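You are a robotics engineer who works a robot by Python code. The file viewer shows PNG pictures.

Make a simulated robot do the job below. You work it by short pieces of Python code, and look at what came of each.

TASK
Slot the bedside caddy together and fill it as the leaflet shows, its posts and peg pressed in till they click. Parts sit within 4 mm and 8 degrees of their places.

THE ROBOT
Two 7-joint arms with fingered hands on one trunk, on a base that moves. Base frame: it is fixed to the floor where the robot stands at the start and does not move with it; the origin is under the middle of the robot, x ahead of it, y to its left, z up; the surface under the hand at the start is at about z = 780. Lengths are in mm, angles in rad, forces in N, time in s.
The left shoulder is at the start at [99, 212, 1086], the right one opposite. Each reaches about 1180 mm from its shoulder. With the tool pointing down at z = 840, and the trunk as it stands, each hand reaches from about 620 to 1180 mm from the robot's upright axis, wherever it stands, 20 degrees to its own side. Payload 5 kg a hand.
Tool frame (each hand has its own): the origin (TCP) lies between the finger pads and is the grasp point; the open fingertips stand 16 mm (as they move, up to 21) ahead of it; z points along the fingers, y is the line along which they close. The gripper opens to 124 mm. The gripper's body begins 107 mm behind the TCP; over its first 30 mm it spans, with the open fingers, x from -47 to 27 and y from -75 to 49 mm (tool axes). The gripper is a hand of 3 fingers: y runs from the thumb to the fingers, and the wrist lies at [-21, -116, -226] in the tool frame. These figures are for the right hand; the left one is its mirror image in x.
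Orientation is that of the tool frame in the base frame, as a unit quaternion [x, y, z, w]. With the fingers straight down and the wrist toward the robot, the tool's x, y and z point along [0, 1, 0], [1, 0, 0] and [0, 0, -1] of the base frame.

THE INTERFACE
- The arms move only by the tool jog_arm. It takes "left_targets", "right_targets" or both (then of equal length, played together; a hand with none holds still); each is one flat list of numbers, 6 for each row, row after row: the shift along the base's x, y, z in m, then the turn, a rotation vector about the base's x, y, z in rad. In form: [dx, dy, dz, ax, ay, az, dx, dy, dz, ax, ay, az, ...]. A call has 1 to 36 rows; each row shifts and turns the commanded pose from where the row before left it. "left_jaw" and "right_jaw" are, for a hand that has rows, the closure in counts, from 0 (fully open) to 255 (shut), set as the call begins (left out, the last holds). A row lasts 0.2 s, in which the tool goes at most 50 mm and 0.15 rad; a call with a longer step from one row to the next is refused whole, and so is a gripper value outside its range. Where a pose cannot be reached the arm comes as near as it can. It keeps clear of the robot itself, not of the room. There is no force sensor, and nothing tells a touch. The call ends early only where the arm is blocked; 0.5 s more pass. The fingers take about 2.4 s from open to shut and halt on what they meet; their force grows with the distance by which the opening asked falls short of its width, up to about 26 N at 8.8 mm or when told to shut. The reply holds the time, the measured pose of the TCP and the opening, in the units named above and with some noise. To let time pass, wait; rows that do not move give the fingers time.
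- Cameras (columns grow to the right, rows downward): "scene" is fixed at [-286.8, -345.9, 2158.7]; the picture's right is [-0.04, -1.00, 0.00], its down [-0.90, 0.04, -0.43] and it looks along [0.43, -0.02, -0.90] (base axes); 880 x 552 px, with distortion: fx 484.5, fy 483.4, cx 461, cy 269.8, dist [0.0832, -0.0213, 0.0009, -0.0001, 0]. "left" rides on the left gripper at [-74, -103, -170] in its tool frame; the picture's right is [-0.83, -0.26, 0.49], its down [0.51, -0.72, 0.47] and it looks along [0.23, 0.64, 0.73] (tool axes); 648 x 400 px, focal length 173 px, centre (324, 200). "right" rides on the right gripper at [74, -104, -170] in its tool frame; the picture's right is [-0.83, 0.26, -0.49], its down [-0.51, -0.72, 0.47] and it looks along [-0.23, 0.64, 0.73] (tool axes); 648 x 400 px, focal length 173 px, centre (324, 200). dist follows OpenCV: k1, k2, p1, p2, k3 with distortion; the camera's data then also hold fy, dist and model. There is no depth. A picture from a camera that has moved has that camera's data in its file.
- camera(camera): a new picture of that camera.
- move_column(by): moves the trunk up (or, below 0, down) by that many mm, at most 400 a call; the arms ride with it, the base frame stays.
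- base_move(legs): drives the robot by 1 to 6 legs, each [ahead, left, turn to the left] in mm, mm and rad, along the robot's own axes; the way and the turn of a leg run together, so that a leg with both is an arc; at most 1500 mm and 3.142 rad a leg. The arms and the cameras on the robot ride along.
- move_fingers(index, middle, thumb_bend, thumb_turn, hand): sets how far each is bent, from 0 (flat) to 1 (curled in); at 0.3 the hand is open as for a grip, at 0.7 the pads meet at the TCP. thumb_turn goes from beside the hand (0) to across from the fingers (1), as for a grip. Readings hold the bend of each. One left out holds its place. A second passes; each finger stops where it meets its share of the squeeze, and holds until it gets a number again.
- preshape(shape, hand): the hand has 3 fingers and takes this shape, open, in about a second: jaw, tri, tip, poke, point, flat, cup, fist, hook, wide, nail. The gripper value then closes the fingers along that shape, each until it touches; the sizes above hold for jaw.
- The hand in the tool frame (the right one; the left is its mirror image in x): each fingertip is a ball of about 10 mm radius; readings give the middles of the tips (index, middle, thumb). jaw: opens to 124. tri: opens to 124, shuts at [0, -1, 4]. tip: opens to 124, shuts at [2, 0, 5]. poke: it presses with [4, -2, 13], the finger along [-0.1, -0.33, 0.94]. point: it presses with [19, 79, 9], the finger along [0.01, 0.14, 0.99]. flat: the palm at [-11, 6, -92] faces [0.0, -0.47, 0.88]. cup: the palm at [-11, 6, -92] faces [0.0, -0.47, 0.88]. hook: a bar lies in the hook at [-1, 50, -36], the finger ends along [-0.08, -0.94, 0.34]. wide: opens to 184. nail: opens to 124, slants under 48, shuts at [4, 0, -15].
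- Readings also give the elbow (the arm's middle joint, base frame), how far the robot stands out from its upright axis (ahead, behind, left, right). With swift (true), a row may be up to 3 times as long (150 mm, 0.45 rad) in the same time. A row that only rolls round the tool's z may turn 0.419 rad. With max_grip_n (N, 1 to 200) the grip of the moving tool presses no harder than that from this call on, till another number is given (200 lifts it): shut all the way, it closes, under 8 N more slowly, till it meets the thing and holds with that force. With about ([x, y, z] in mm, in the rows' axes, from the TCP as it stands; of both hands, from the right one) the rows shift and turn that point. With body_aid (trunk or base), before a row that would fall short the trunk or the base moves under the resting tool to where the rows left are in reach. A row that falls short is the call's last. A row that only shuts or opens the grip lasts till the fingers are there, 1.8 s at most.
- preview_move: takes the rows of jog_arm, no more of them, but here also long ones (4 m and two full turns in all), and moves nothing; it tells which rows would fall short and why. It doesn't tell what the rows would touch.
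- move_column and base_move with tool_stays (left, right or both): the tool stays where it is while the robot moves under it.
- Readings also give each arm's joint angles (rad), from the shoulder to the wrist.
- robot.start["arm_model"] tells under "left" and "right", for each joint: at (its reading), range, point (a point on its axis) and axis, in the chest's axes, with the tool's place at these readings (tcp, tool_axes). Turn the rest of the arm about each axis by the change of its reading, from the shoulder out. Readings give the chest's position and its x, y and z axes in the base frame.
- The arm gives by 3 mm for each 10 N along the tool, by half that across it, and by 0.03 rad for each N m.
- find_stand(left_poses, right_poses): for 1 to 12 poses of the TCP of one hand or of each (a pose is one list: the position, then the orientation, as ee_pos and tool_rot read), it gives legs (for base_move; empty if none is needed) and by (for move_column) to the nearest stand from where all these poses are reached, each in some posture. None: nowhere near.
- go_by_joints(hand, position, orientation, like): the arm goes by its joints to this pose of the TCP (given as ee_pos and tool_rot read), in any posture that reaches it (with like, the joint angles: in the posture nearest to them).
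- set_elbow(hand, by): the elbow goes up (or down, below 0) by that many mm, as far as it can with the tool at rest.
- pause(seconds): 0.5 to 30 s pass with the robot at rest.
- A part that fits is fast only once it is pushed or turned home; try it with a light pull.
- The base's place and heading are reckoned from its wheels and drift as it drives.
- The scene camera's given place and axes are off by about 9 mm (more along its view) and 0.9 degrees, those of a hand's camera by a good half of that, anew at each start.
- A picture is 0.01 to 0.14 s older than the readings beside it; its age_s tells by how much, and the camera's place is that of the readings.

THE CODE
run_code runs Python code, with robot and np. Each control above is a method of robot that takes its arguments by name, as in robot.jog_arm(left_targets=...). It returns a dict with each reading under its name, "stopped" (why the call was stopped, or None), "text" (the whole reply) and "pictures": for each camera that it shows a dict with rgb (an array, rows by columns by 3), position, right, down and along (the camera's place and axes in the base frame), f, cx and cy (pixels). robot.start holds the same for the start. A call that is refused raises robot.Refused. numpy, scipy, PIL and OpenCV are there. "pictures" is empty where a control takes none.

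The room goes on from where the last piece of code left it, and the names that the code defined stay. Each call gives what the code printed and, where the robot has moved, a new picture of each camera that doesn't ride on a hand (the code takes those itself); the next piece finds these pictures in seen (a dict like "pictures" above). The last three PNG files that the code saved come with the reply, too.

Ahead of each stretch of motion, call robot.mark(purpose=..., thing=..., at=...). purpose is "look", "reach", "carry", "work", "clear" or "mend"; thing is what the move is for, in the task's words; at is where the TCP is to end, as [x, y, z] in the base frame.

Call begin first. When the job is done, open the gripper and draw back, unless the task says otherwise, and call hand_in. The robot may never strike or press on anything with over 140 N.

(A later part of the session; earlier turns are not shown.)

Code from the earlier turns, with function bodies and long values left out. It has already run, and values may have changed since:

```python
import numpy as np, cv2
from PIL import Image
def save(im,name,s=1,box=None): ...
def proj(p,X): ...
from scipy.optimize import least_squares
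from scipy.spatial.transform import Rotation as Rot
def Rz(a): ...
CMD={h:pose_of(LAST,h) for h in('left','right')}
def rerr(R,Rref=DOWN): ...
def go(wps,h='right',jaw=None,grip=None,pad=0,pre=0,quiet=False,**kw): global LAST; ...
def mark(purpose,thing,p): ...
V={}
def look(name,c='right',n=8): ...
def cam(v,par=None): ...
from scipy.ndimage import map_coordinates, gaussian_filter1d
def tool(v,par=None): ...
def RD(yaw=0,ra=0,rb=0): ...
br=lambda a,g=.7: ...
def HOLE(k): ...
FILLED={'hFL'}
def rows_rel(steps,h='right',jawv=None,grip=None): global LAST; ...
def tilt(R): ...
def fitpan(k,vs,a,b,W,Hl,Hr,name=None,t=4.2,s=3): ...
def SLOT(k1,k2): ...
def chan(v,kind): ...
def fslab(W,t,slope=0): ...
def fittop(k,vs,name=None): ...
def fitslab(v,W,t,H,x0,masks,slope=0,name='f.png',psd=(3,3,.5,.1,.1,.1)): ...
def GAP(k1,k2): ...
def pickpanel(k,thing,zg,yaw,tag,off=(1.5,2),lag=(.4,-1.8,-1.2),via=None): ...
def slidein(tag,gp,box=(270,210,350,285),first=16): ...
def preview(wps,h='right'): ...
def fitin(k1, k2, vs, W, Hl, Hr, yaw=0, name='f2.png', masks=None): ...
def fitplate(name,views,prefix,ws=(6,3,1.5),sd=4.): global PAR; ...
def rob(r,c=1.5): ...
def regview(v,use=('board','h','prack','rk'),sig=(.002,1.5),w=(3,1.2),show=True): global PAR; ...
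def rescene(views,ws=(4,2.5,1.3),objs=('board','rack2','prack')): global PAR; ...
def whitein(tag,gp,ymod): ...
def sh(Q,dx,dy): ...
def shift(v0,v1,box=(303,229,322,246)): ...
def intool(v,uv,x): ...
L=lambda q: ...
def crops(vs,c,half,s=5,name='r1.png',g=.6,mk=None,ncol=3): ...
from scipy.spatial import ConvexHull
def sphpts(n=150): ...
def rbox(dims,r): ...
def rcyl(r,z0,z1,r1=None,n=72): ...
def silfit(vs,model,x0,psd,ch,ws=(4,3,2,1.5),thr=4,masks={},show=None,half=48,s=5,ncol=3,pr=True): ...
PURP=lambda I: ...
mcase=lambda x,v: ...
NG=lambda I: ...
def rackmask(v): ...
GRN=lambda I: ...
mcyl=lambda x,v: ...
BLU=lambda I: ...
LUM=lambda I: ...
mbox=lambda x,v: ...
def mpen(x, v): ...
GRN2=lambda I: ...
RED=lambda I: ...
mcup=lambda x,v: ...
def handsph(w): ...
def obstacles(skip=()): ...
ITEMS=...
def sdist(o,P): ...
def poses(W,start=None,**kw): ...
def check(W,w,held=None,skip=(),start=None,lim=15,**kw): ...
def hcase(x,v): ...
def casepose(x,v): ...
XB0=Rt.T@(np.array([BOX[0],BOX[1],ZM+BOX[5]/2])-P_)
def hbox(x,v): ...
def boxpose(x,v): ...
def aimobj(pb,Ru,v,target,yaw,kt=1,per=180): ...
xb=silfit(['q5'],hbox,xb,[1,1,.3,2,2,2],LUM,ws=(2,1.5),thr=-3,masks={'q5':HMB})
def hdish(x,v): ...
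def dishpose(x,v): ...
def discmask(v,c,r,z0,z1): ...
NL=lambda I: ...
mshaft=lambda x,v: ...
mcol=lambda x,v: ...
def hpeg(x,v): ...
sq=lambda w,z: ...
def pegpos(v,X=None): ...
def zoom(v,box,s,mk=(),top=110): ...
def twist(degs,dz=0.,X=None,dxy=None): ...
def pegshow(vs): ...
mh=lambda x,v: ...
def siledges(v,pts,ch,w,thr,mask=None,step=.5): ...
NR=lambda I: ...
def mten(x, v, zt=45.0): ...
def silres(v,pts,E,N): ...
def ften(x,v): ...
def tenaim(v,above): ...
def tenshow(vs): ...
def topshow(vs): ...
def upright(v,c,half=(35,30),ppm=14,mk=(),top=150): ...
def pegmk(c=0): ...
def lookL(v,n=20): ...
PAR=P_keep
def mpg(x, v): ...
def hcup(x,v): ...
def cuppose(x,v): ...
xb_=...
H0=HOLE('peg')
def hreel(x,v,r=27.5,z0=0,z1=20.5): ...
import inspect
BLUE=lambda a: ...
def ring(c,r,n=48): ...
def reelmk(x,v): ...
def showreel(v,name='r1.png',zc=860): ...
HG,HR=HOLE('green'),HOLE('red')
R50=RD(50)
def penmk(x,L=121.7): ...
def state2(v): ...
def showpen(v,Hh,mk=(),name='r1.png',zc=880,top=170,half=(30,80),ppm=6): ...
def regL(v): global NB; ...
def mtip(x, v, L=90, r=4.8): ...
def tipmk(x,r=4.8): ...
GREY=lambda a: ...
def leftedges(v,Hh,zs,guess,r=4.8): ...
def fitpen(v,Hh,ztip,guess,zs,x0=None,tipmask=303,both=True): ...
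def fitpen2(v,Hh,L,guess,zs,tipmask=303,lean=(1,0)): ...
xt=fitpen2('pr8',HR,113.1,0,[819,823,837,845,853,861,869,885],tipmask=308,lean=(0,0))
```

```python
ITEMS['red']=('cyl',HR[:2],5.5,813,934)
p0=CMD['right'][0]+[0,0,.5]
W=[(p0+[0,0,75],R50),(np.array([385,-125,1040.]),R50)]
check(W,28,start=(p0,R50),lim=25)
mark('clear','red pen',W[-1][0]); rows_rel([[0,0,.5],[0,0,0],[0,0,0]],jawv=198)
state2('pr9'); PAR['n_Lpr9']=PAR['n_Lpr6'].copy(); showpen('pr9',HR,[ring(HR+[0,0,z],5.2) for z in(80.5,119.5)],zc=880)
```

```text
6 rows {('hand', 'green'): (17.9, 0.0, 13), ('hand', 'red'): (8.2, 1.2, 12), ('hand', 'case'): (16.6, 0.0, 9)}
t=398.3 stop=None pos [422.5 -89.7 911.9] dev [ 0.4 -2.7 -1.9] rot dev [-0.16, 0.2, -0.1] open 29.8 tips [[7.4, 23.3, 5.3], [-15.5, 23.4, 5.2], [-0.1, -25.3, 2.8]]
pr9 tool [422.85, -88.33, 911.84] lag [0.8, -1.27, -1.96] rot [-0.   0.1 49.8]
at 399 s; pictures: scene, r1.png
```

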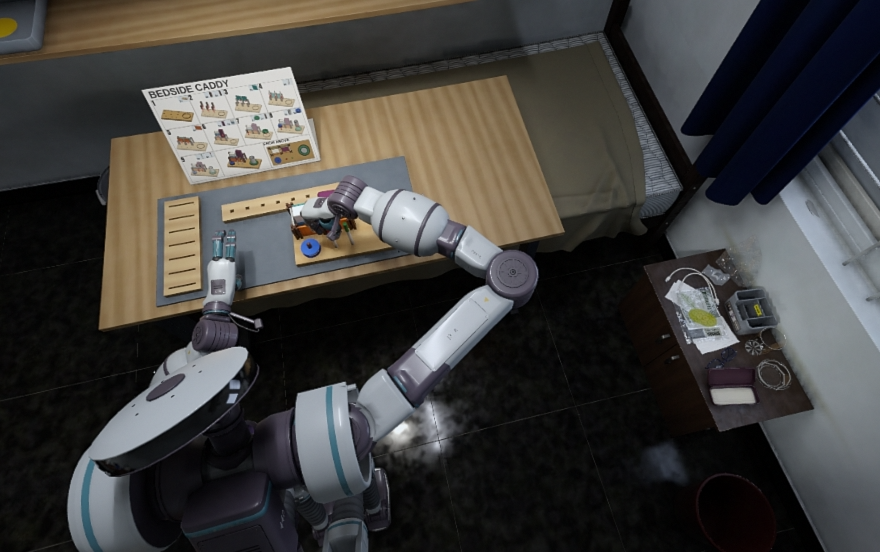

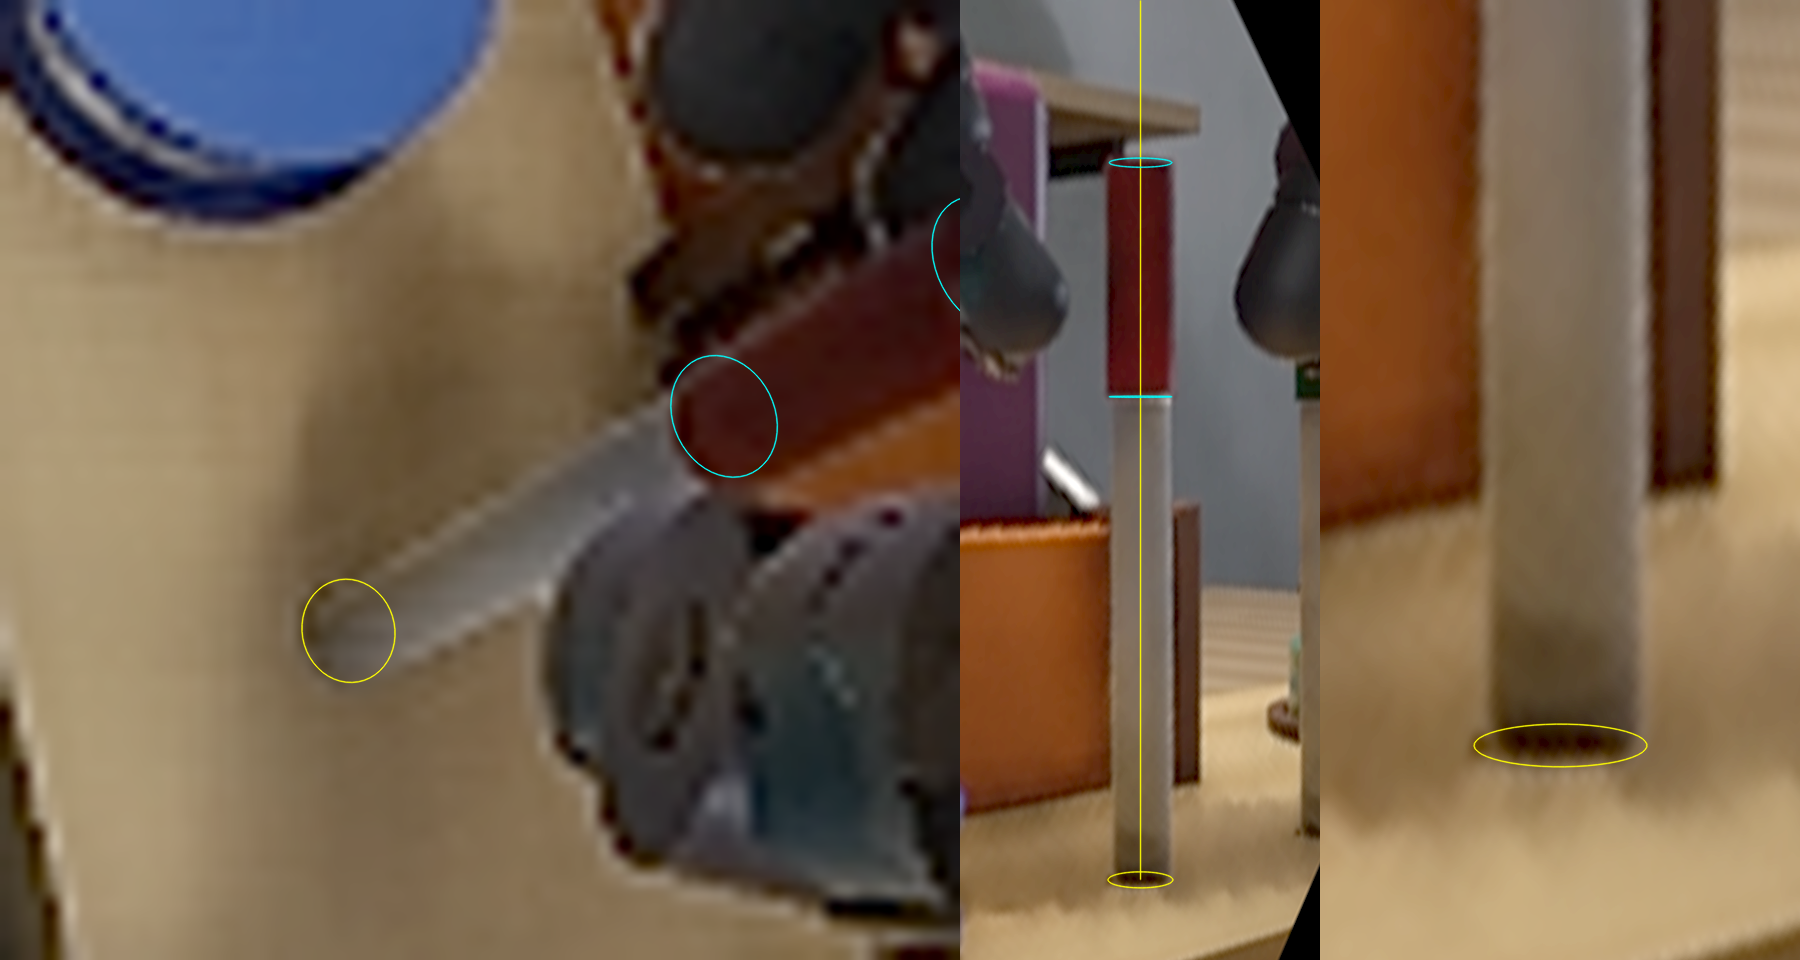

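```python
p0=CMD['right'][0].copy()
pe=np.array([365,-150,1075.]); mark('clear','red pen',pe)
go([(p0+[0,0,85],R50)],vend=40,acc=14)
check([(np.array([400,-108,1035.]),RD(45)),(pe,RD(35))],124,lim=40)
go([(np.array([400,-108,1035.]),RD(45)),(pe,RD(35))],jaw=0,pad=1)
look('fin',n=16); regview('fin'); lookL('Lfin'); PAR['n_Lfin']=PAR['n_Lpr6'].copy()
save(br(V['fin']['rgb'],.6),'r1.png',2.4); save(br(V['Lfin']['rgb'],.6),'r2.png',2.4)
```

```text
t=399.7 stop=None pos [421.2 -90.  997.4] dev [-0.8 -2.9 -1.4] rot dev [-0.16, 0.2, -0.1] open 29.8 tips [[7.4, 23.3, 5.3], [-15.5, 23.4, 5.2], [-0.1, -25.3, 2.8]]
5 rows {}
t=401.4 stop=None pos [ 363.8 -152.8 1073.9] dev [-1.2 -2.8 -1.1] rot dev [-0.13, 0.22, -0.19] open 116.4 tips [[8.9, 69.8, 4.1], [-16.4, 70.6, 4.9], [0.1, -70.6, 1.7]]
fin view corr [0.08, -0.07, -0.01] [1.63, 1.78, -1.73] n 136 res 0.1
at 402 s; pictures: scene, r1.png, r2.png
```

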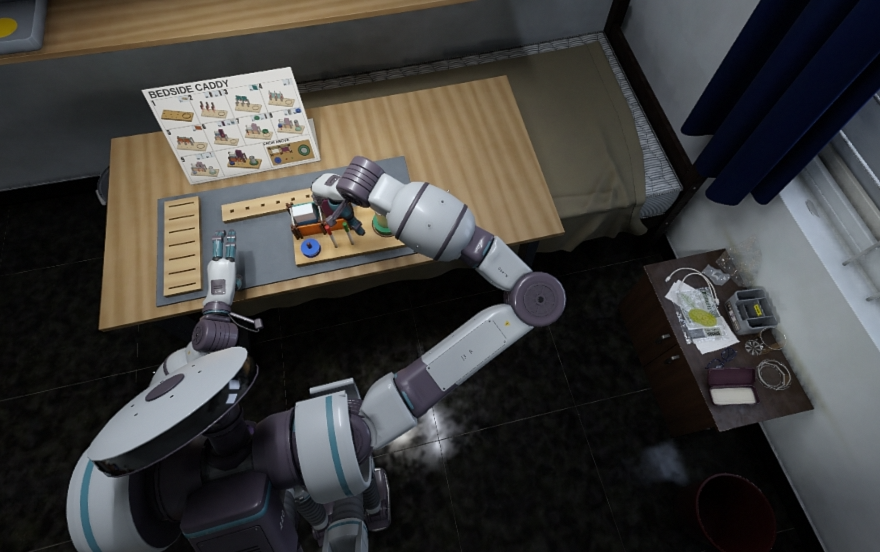

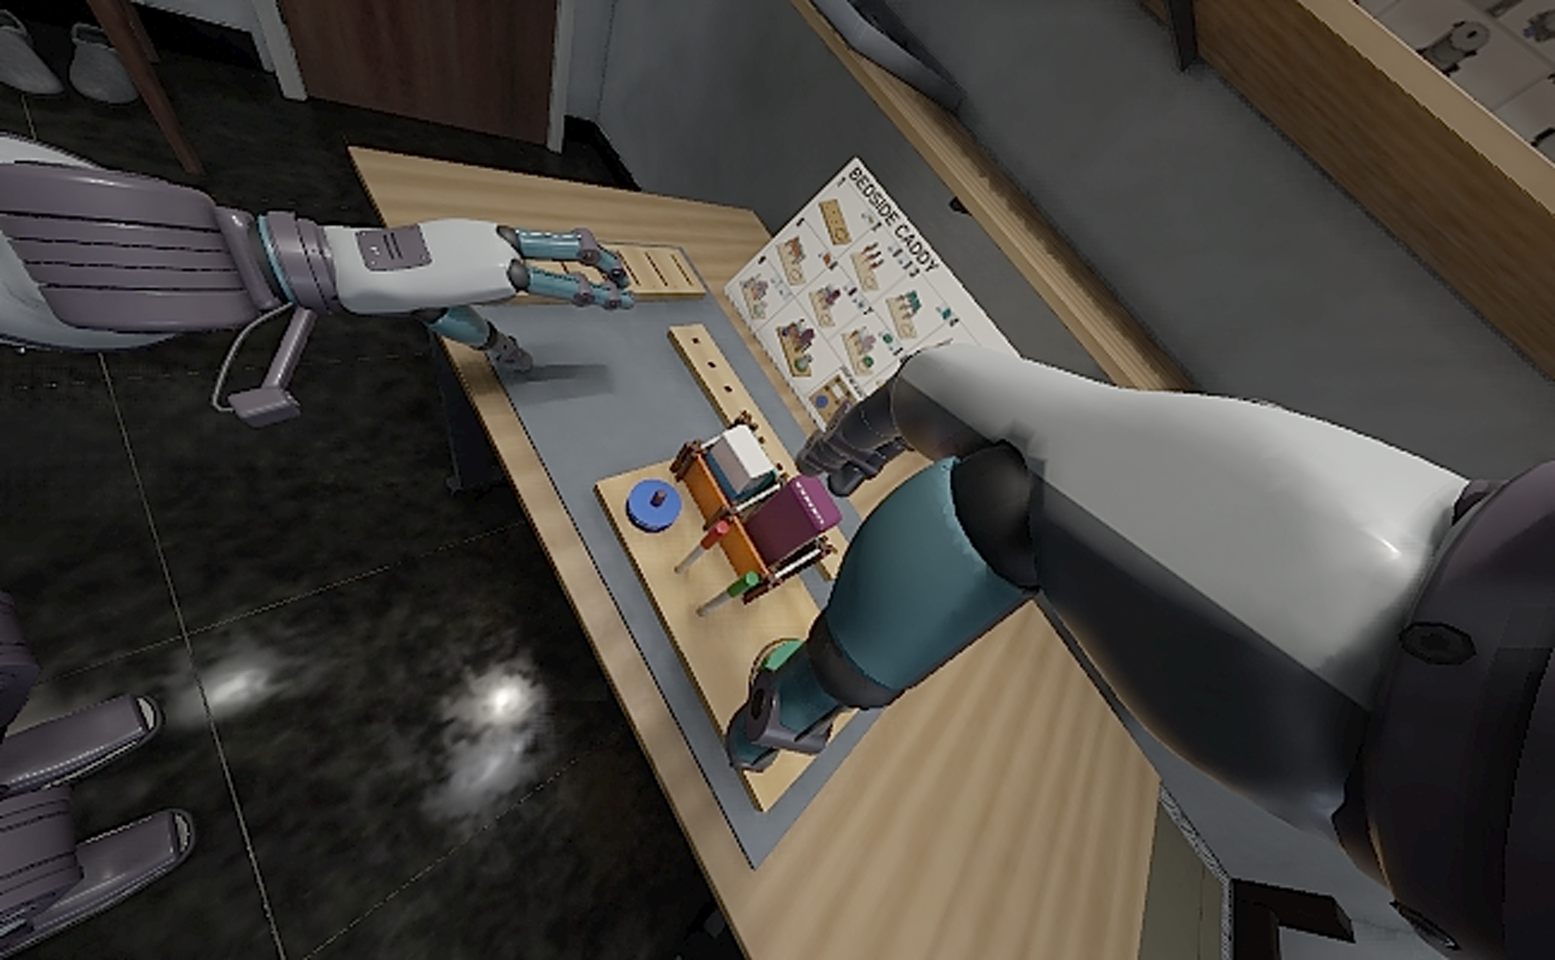

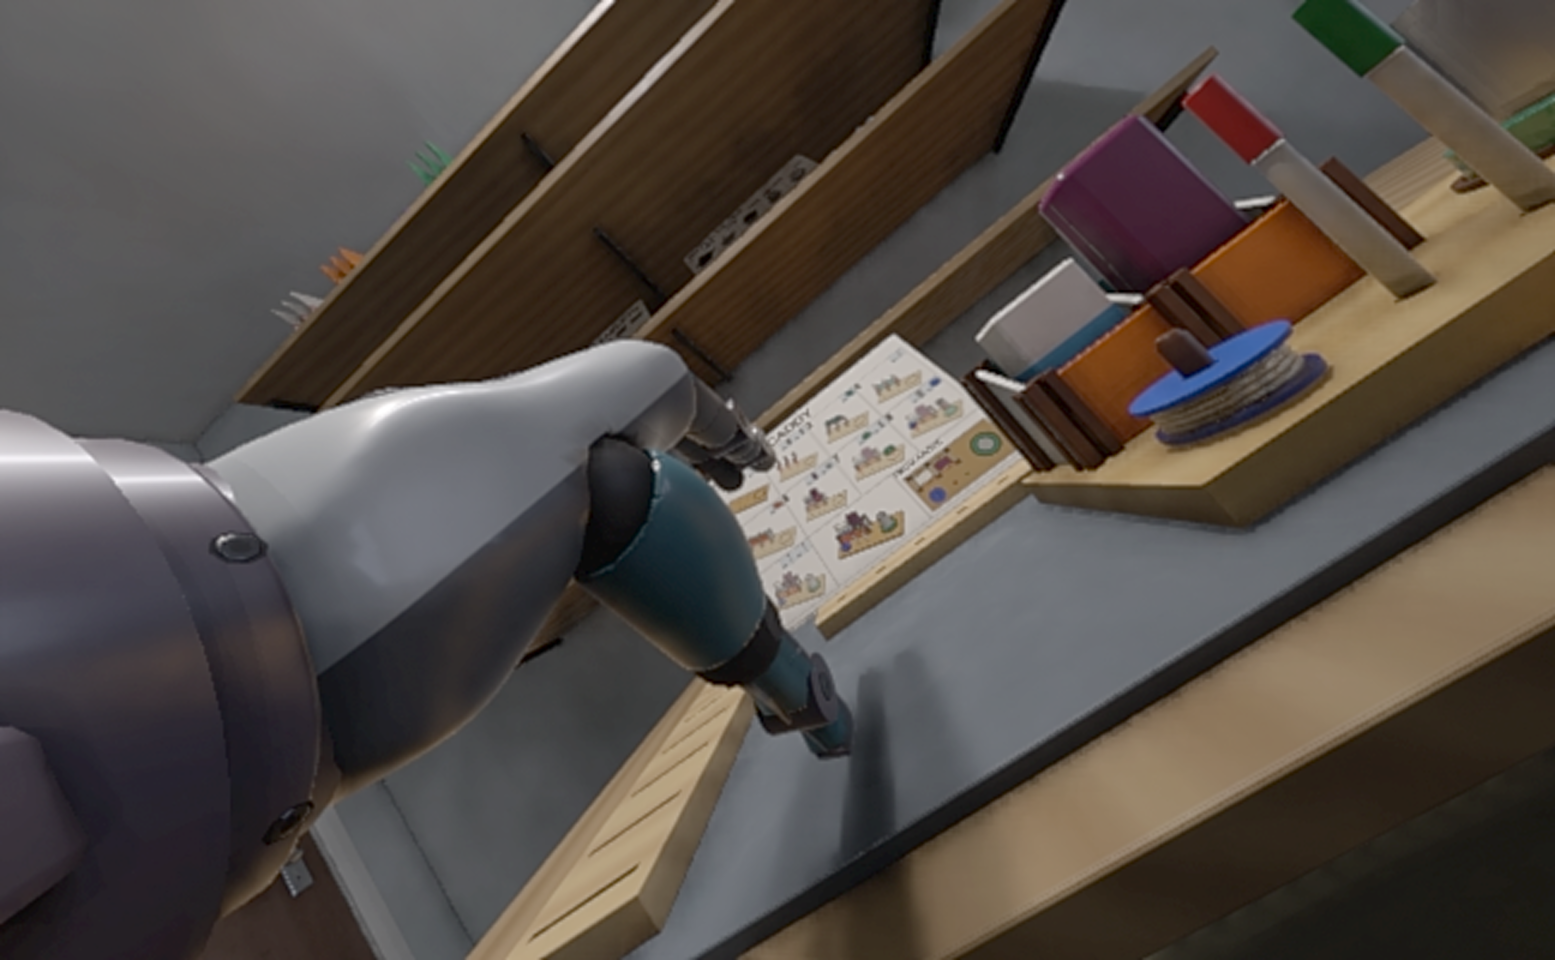

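```python
yb=PAR['board'][3]
def rect(c,ha,hb,z): return np.array([[ha,hb,0],[ha,-hb,0],[-ha,-hb,0],[-ha,hb,0],[ha,hb,0]],float)@Rz(yb).T+np.r_[c[:2],z]
mk=[]
for k in('BL','BM','BR','FL','FM','FR'):
    mk+=[(rect(HOLE(k),10,10,813.46+(90 if k[0]=='B' else 60)),(0,255,255)),(rect(HOLE(k),10,10,813.46),(0,255,0))]
cL=(HOLE('BL')+HOLE('BM')+HOLE('FL')+HOLE('FM'))/4; cR=(HOLE('BR')+HOLE('BM')+HOLE('FR')+HOLE('FM'))/4
print(cL,cR,ITEMS['box'][1],ITEMS['case'][1])
mk2=[(rect(cL,16.6,29.3,918),(255,255,0)),(rect(cR,18,29,960),(255,255,0)),(ring(HG+[0,0,119.5],5.2),(255,255,0)),(ring(HR+[0,0,119.5],5.2),(255,255,0)),(ring(H0+[0,0,23],27.5),(255,255,0))]
a=upright('Lfin',np.array([476,-65,868.]),(130,70),6,mk+mk2,top=170); Image.fromarray(a).save('r1.png')
a=zoom('pg1',np.array([160,155,280,350]),5.5,mk[::2]+mk2[:2],top=230); b=zoom('fin',np.array([250,160,370,270]),9.75,mk[::2]+mk2,top=200)
h_=min(len(a),len(b)); Image.fromarray(np.hstack([a[:h_],b[:h_]])).save('r2.png')
```

```text
[514.8 -29.2 813.5] [ 512.  -110.8  813.5] [515.1 -28.8 865.8] [ 512.3 -110.4  888.5]
at 402 s; pictures: r1.png, r2.png
```

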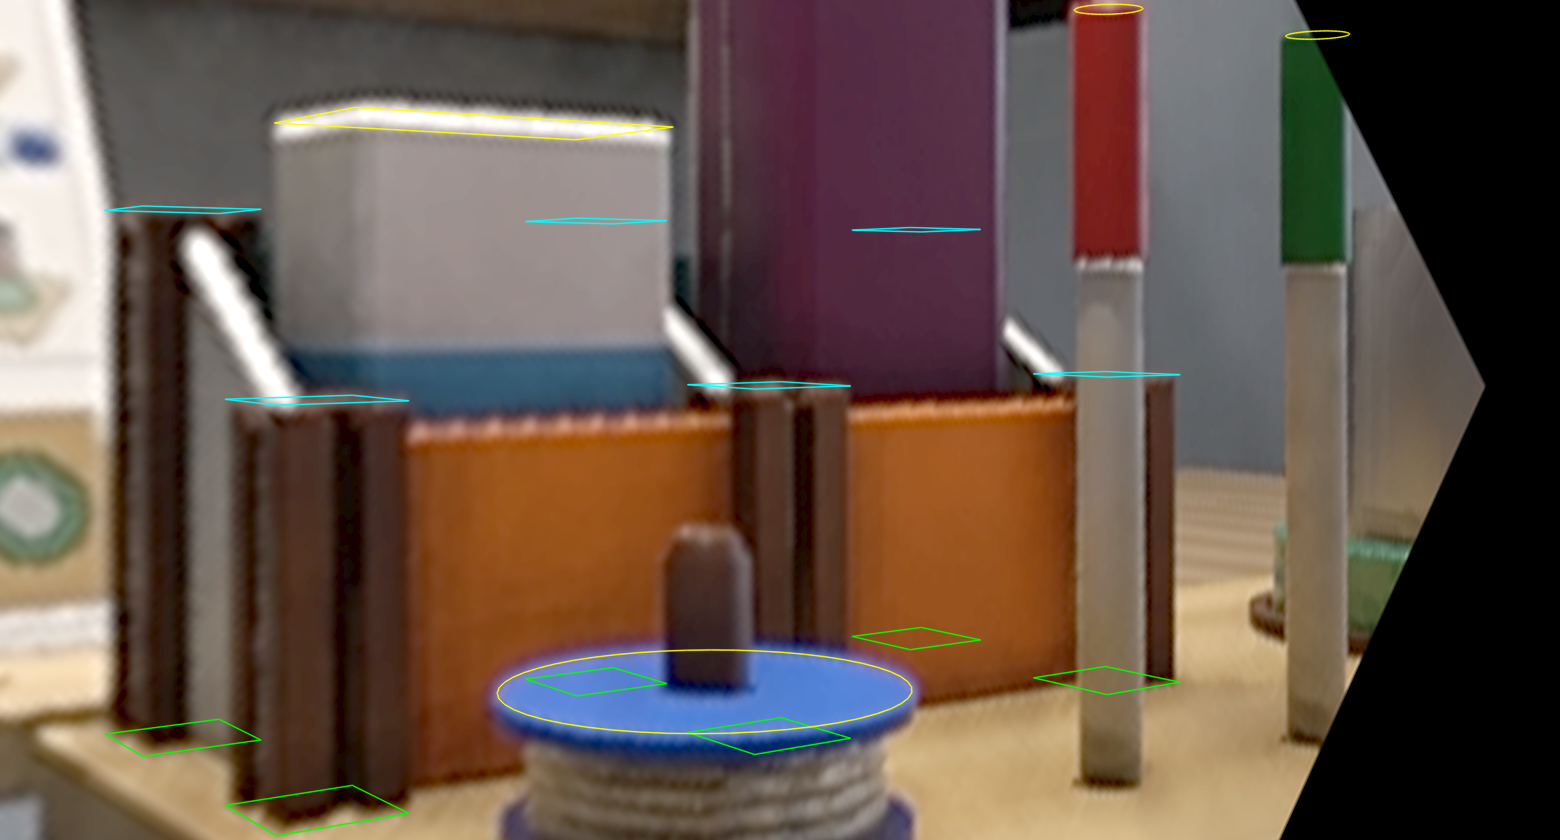

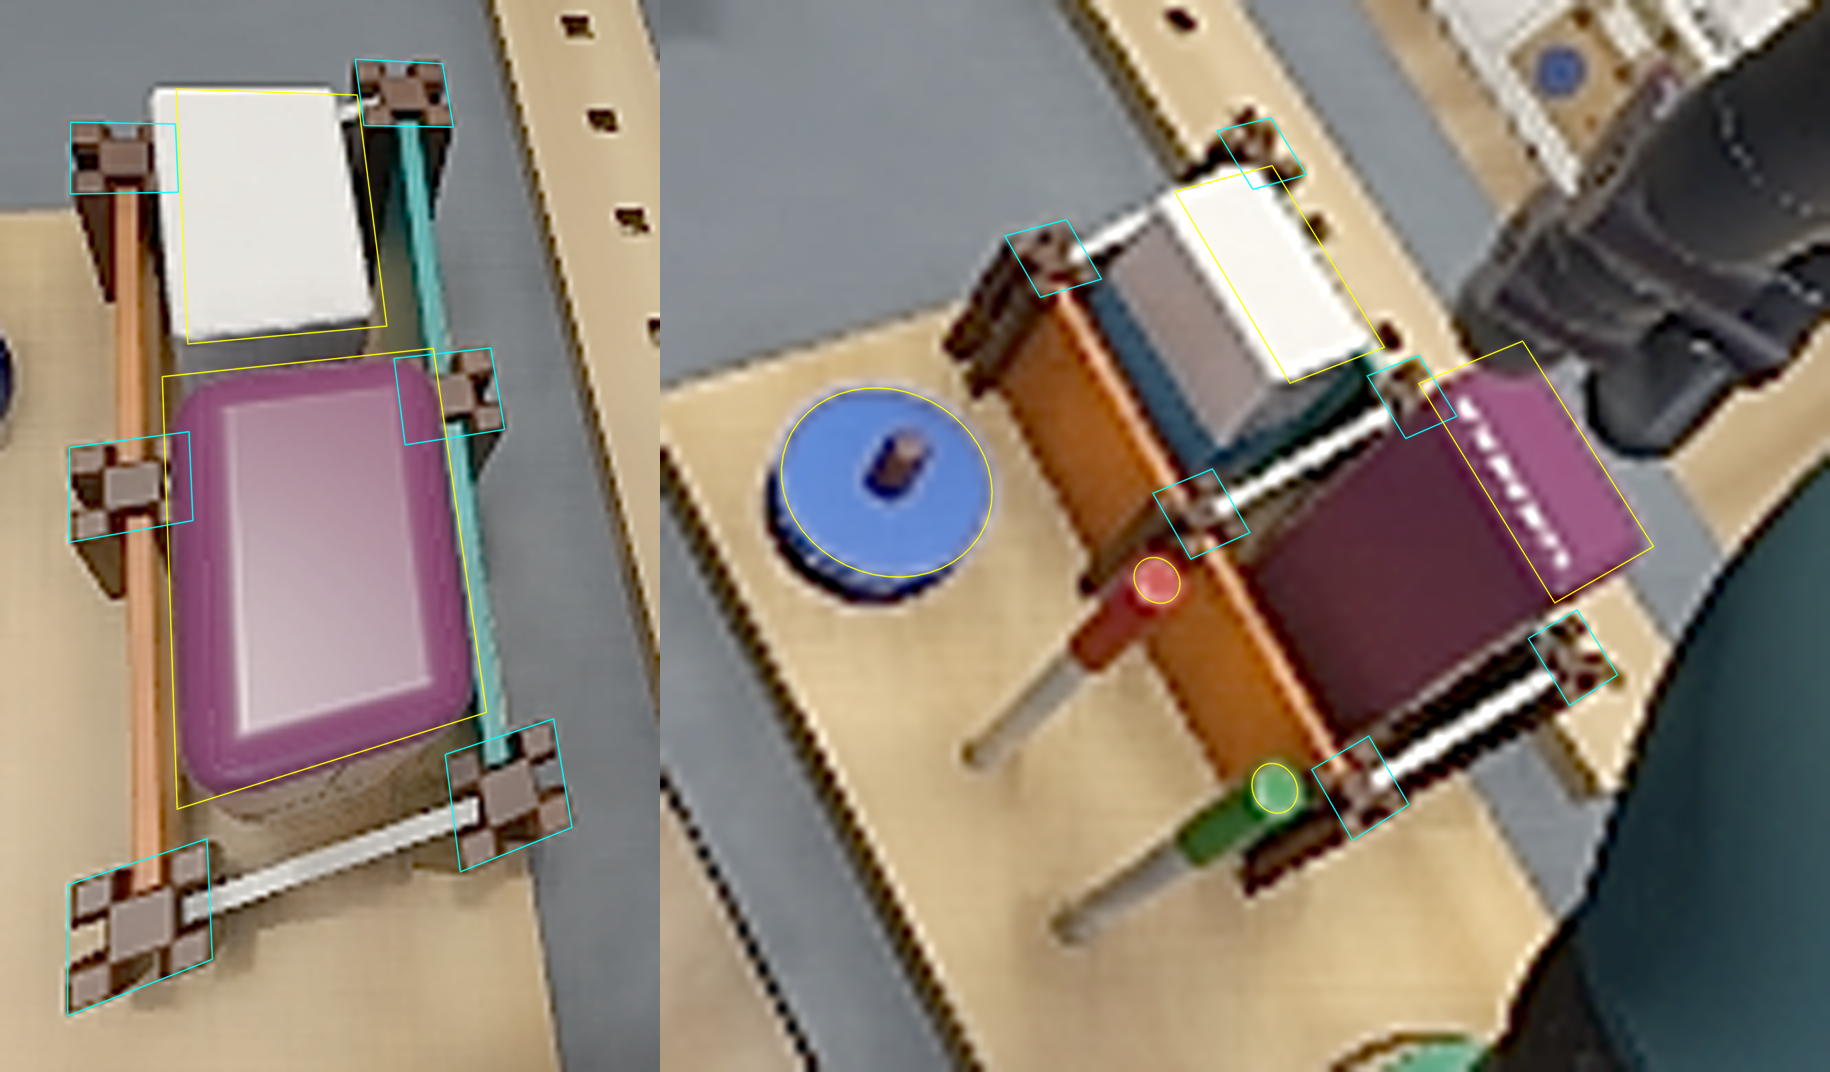

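```python
print(XB0,xb,xb_)
T=[]
vs=['q6','q7','s2','s23','t6','u2','pg1','pr1','pr2','fin']
for v in vs:
    p=cam(v); u_=proj(p,np.r_[cL[:2],918]); x0,y0=int(u_[0])-40,int(u_[1])-40
    a=np.pad(br(V[v]['rgb'],.7),((400,400),(400,400),(0,0)))[max(y0+400,0):y0+480,max(x0+400,0):x0+480]
    if a.shape[:2]!=(80,80): a=np.zeros((80,80,3),np.uint8)
    a=cv2.resize(a,None,fx=4.5,fy=4.5,interpolation=cv2.INTER_CUBIC).copy()
    for m,col in mk[::2]+[(rect(cL,16.6,29.3,918),(255,0,0))]:
        q=(proj(p,m)-[x0,y0]+.5)*4.5-.5; cv2.polylines(a,[np.round(q*16).astype(np.int32)],False,col,1,cv2.LINE_AA,4)
    cv2.putText(a,v+(' r' if 'n_'+v in PAR else ''),(4,14),0,.5,(255,255,0),1); T.append(a)
Image.fromarray(np.vstack([np.hstack(T[:5]),np.hstack(T[5:])])).save('r1.png')
```

```text
[-2.   0.1 47.8] [-0.7 -3.4  0.2 -1.9  0.3  4.3] [711.3 201.6   6.7]
at 402 s; pictures: r1.png
```

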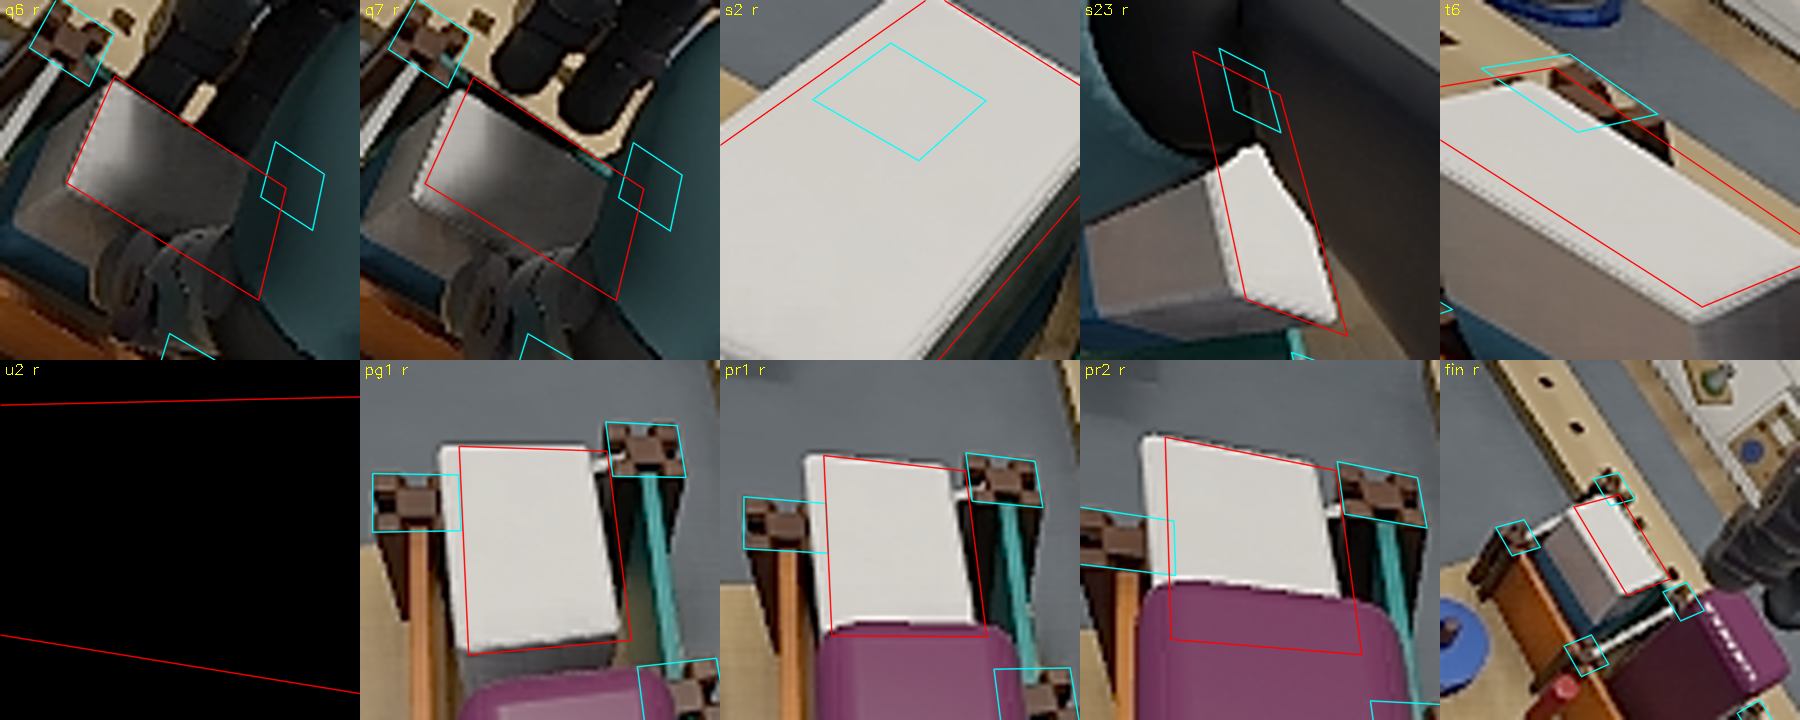

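```python
def boxpts(x):
    # x: da,db (board axes, of the foot), yaw, ha, hb, H, lean a, lean b
    C=np.array([[1,1],[1,-1],[-1,-1],[-1,1]])*x[3:5]; Q=Rot.from_rotvec(np.radians([-x[7],x[6],0])).as_matrix()@Rz(np.radians(x[2]))
    f=lambda z:((np.c_[C,np.full(4,z)])@Q.T+[x[0],x[1],0])@Rz(yb).T+cL
    return f(x[5]),f(x[5]-45)
def edgepts(v,A,B,w=2.5,n=14,t0=.15,t1=.85):
    p=cam(v); I=V[v]['rgb'].astype(float).mean(2); t=np.linspace(t0,t1,n)[:,None]; U=proj(p,A+(B-A)*t); T_=proj(p,B)-proj(p,A); T_/=np.linalg.norm(T_); N=np.array([T_[1],-T_[0]])
    o=np.arange(-w-1,w+1.01,.1); S=U[:,None]+o[None,:,None]*N; pr=map_coordinates(I,[S[...,1],S[...,0]],order=3,mode='nearest'); g=abs(gaussian_filter1d(pr,5,axis=1,order=1)); g[:,:10]=0; g[:,-10:]=0
    j=g.argmax(1); return U+o[j][:,None]*N
def eres_(v,A,B,E):
    p=cam(v); a,b=proj(p,A),proj(p,B); T_=(b-a)/np.linalg.norm(b-a); return (E-a)@np.array([T_[1],-T_[0]])
x=np.array([-3.5,.5,2,16.6,29.3,104.6,0,0]); x0=x.copy()
spec=[('pg1','t',0,.15,.85),('pg1','t',1,.15,.85),('pg1','t',2,.1,.5),('pg1','t',3,.15,.85),('pr1','t',0,.25,.75),('pr1','t',2,.3,.9),('pr1','t',3,.15,.85),
      ('fin','t',1,.15,.85),('fin','t',2,.15,.85),('fin','t',0,.4,.7),('q7','t',3,.15,.85),('q7','t',0,.1,.5),('Lfin','v',0,.1,.3),('Lfin','v',2,.1,.55),('s2','t',3,.2,.8),('s2','t',1,.2,.8),('t6','x',0,0,0)][:-1]
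def seg(x,k,i):
    T_,M_=boxpts(x); return (T_[i],T_[(i+1)%4]) if k=='t' else (T_[i],M_[i])
for w in(2.5,1.5):
    Es=[edgepts(v,*seg(x,k,i),w=w,t0=a,t1=b) for v,k,i,a,b in spec]
    x=least_squares(lambda y:np.concatenate([eres_(s[0],*seg(y,s[1],s[2]),E)/(.3 if s[0]!='s2' else 2) for s,E in zip(spec,Es)]+[(y-x0)/[5,5,5,.5,.5,.5,.02,.02]]),x,loss='soft_l1').x
print(x.round(2).tolist()); print([(s[0],s[1],s[2],round(float(np.median(eres_(s[0],*seg(x,s[1],s[2]),E))),2)) for s,E in zip(spec,Es)])
XBOX=x.copy(); T_,M_=boxpts(x); mkb=[np.vstack([T_,T_[:1]])]+[np.array([T_[i],M_[i]]) for i in range(4)]
crops(['pg1','pr1','fin','q7','Lfin','Ls21'],np.r_[cL[:2],905],45,s=6,mk=mkb,g=.7)
```

```text
[-3.27, 2.24, 2.17, 16.7, 29.07, 102.87, -0.0, -0.0]
[('pg1', 't', 0, 0.07), ('pg1', 't', 1, -0.05), ('pg1', 't', 2, 0.06), ('pg1', 't', 3, 0.07), ('pr1', 't', 0, 0.16), ('pr1', 't', 2, -0.01), ('pr1', 't', 3, 0.13), ('fin', 't', 1, 0.26), ('fin', 't', 2, 0.07), ('fin', 't', 0, -0.06), ('q7', 't', 3, 0.1), ('q7', 't', 0, -0.11), ('Lfin', 'v', 0, 0.81), ('Lfin', 'v', 2, -0.27), ('s2', 't', 3, 0.15), ('s2', 't', 1, 1.29)]
at 402 s; pictures: r1.png
```

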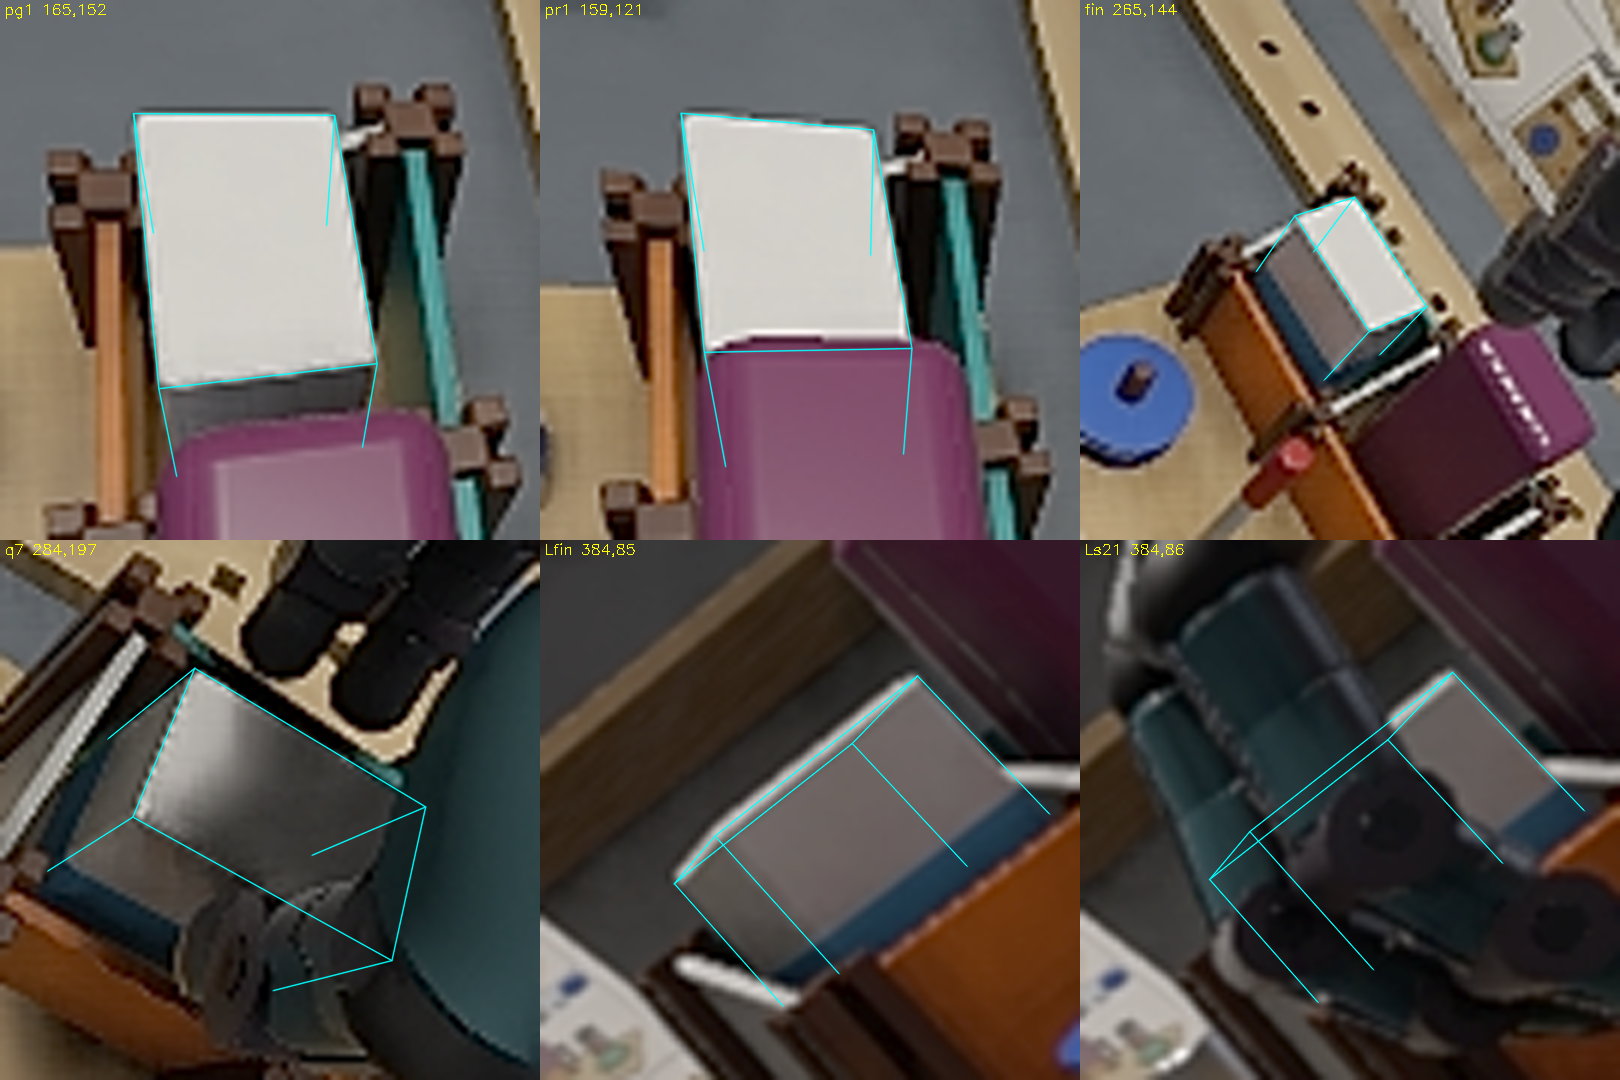

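```python
for v in('q2','q3','q4','q5','q6','q7'):
    P_,Rt=tool(v); r=V[v]['reading']; print(v,P_.round(1).tolist(),rerr(Rt).round(1).tolist(),r.get('right_opening'),r.get('right_fingertips'))
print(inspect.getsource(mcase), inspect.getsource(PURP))
mc=lambda x,v:(rbox(x[3:6],x[6])+[0,0,x[5]/2])@Rz(np.radians(x[2])+yb).T+cR+Rz(yb)@np.array([x[0],x[1],0])
def topmask(v,c,z):
    # keep only the part of the outline above height z
    m=np.ones((400,648),np.uint8); U=proj(cam(v),np.vstack([rect(c,22,33,z),rect(c,22,33,968)])); cv2.fillConvexPoly(m,np.round(U[ConvexHull(U).vertices]).astype(np.int32),0); return m
vs=['pg1','pr1','fin','Lfin']
xc=silfit(vs,mc,[0,0,0,36,58,150,6],[3,3,3,1,1,1,2],PURP,ws=(3,2,1.5),masks={v:topmask(v,cR,950 if v[0]=='p' else 915) for v in vs},show='r1.png',half=56,s=4,ncol=4)
crops(['q3','q4','q5','q6'],np.r_[cL[:2],900],70,s=3,name='r2.png',ncol=4)
```

```text
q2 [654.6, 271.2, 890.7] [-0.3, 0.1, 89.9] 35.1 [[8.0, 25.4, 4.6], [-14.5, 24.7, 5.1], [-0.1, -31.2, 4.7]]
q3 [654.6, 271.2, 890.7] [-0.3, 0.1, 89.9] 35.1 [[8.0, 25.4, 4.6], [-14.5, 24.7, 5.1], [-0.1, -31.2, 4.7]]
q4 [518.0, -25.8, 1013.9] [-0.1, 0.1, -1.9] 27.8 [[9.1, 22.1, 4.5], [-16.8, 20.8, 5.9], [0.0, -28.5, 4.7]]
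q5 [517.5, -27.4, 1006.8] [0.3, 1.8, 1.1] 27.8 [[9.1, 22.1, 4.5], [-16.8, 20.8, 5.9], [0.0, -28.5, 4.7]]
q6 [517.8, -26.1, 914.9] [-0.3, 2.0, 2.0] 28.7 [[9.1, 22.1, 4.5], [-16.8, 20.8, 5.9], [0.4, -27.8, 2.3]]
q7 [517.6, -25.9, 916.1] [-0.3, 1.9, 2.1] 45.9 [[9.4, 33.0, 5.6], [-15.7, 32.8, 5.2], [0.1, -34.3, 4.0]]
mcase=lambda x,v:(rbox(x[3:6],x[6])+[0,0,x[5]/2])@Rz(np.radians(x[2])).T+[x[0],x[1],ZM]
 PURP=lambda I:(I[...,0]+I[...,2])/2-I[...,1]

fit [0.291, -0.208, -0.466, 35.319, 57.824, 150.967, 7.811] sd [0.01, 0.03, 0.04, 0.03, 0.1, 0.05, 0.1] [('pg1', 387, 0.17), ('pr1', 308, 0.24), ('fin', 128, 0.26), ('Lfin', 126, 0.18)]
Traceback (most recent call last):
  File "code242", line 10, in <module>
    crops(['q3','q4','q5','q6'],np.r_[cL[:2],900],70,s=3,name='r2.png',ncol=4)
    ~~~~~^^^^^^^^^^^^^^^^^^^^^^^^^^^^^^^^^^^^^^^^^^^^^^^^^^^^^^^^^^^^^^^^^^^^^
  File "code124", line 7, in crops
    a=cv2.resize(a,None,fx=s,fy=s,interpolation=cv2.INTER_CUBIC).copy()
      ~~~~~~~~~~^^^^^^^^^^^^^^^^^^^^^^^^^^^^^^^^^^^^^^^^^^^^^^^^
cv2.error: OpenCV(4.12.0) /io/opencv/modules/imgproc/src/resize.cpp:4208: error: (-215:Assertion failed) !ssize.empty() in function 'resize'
at 402 s; pictures: r1.png
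```

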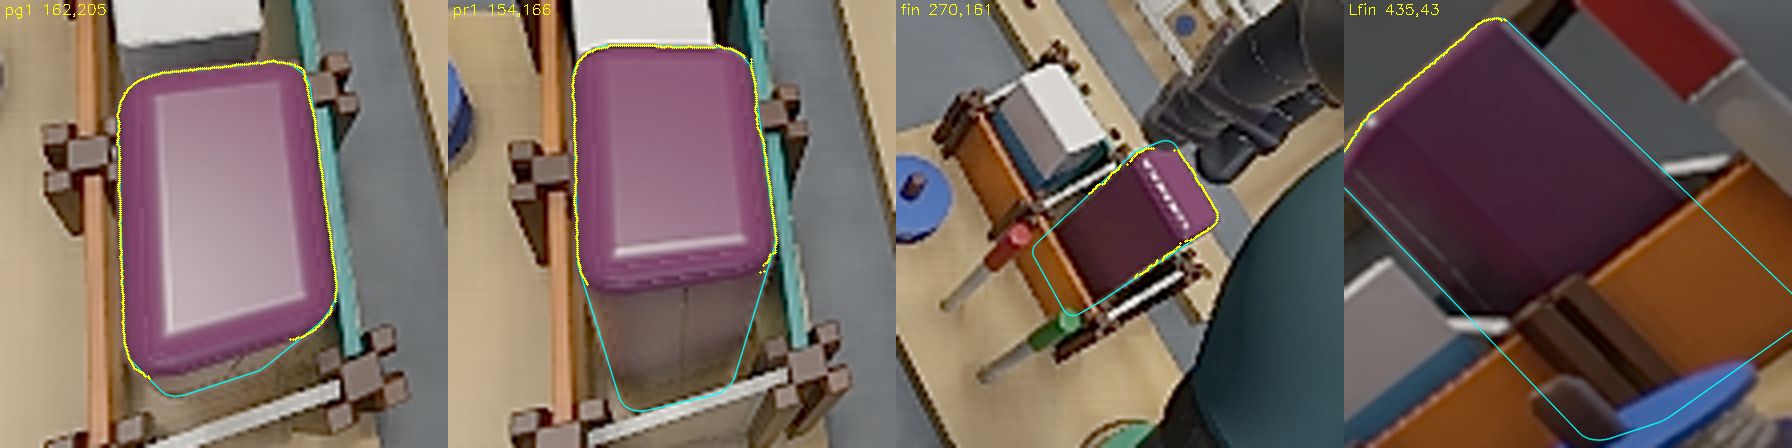

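```python
cb=cL+Rz(yb)@np.array([-3.35,1.9,0]); print(cb,SLOT('BL','BM'))
ITEMS['box']=('box',np.r_[cb[:2],865.5],0.003,np.array([16.7,29.1,52]))
R0_=RD(0.2); pb_=np.array([cb[0]+2,cb[1]+2,915.])
W=[(np.array([470,-50,1030.]),RD(8)),(pb_+[0,0,70]-[.5,-1,0],R0_),(pb_+[0,0,30]-[.5,-1,0],R0_)]
check(W[:2],90,lim=25); check(W[2:]+[(pb_,R0_)],46,start=W[1],lim=25); preview(W+[(pb_,R0_)])
```

```text
[511.5 -27.2 813.5] [543.7 -30.2 813.5]
8 rows {}
4 rows {('hand', 'box'): (3.3, 3.8, 12), ('hand', 'BL'): (8.3, 3.8, 0), ('hand', 'BLBM'): (2.0, 3.8, 0), ('hand', 'BM'): (10.6, 3.8, 6), ('hand', 'wL1'): (19.1, 3.8, 0), ('hand', 'wM1'): (20.8, 3.8, 6)}
every row is in reach
right fingertips at the last pose, as now bent (base frame): [[576.0, 98.0, 909.0], [581.0, 74.0, 908.0], [438.0, 60.0, 911.0]]
at 402 s; pictures: scene
```

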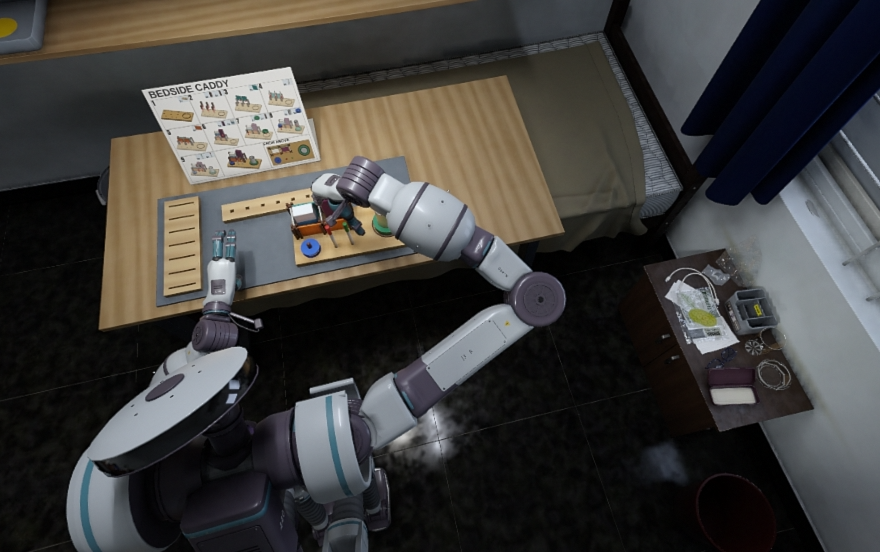

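```python
mark('mend','white box',pb_)
go(W,jaw=153,pad=1,grip=200 if False else None)
look('bx1',n=16); regview('bx1'); P_,Rt=tool('bx1'); print(P_,P_-CMD['right'][0],rerr(Rt))
lookL('Lbx1'); PAR['n_Lbx1']=PAR['n_Lpr6'].copy()
def boxmk(x):
    T_,M_=boxpts(x); return [np.vstack([T_,T_[:1]])]+[np.array([T_[i],M_[i]]) for i in range(4)]
def showbox(v,x,name='r1.png'):
    m=[(q,(0,255,255)) for q in boxmk(x)]
    a=zoom(v,np.array([262,185,372,295]),8,m+[(q,(255,255,0)) for q,c in mk[::2]],top=220); b=upright('L'+v,np.r_[cL[:2],905],(55,55),8,m,top=170)
    Image.fromarray(np.hstack([a,b])).save(name)
showbox('bx1',XBOX)
```

```text
t=404.0 stop=None pos [512.7 -25.1 943.4] dev [-0.3 -0.9 -1.6] rot dev [-0.06, 0.25, 0.07] open 48.7 tips [[7.7, 34.1, 5.2], [-16.4, 33.1, 5.6], [0.0, -34.7, 4.3]]
bx1 view corr [0.09, -0.02, 0.02] [0.85, 1.04, -0.99] n 265 res 0.07
[512.8 -24.6 943.3] [-0.3 -0.4 -1.7] [-0.1  0.3  0.3]
at 404 s; pictures: scene, r1.png
```

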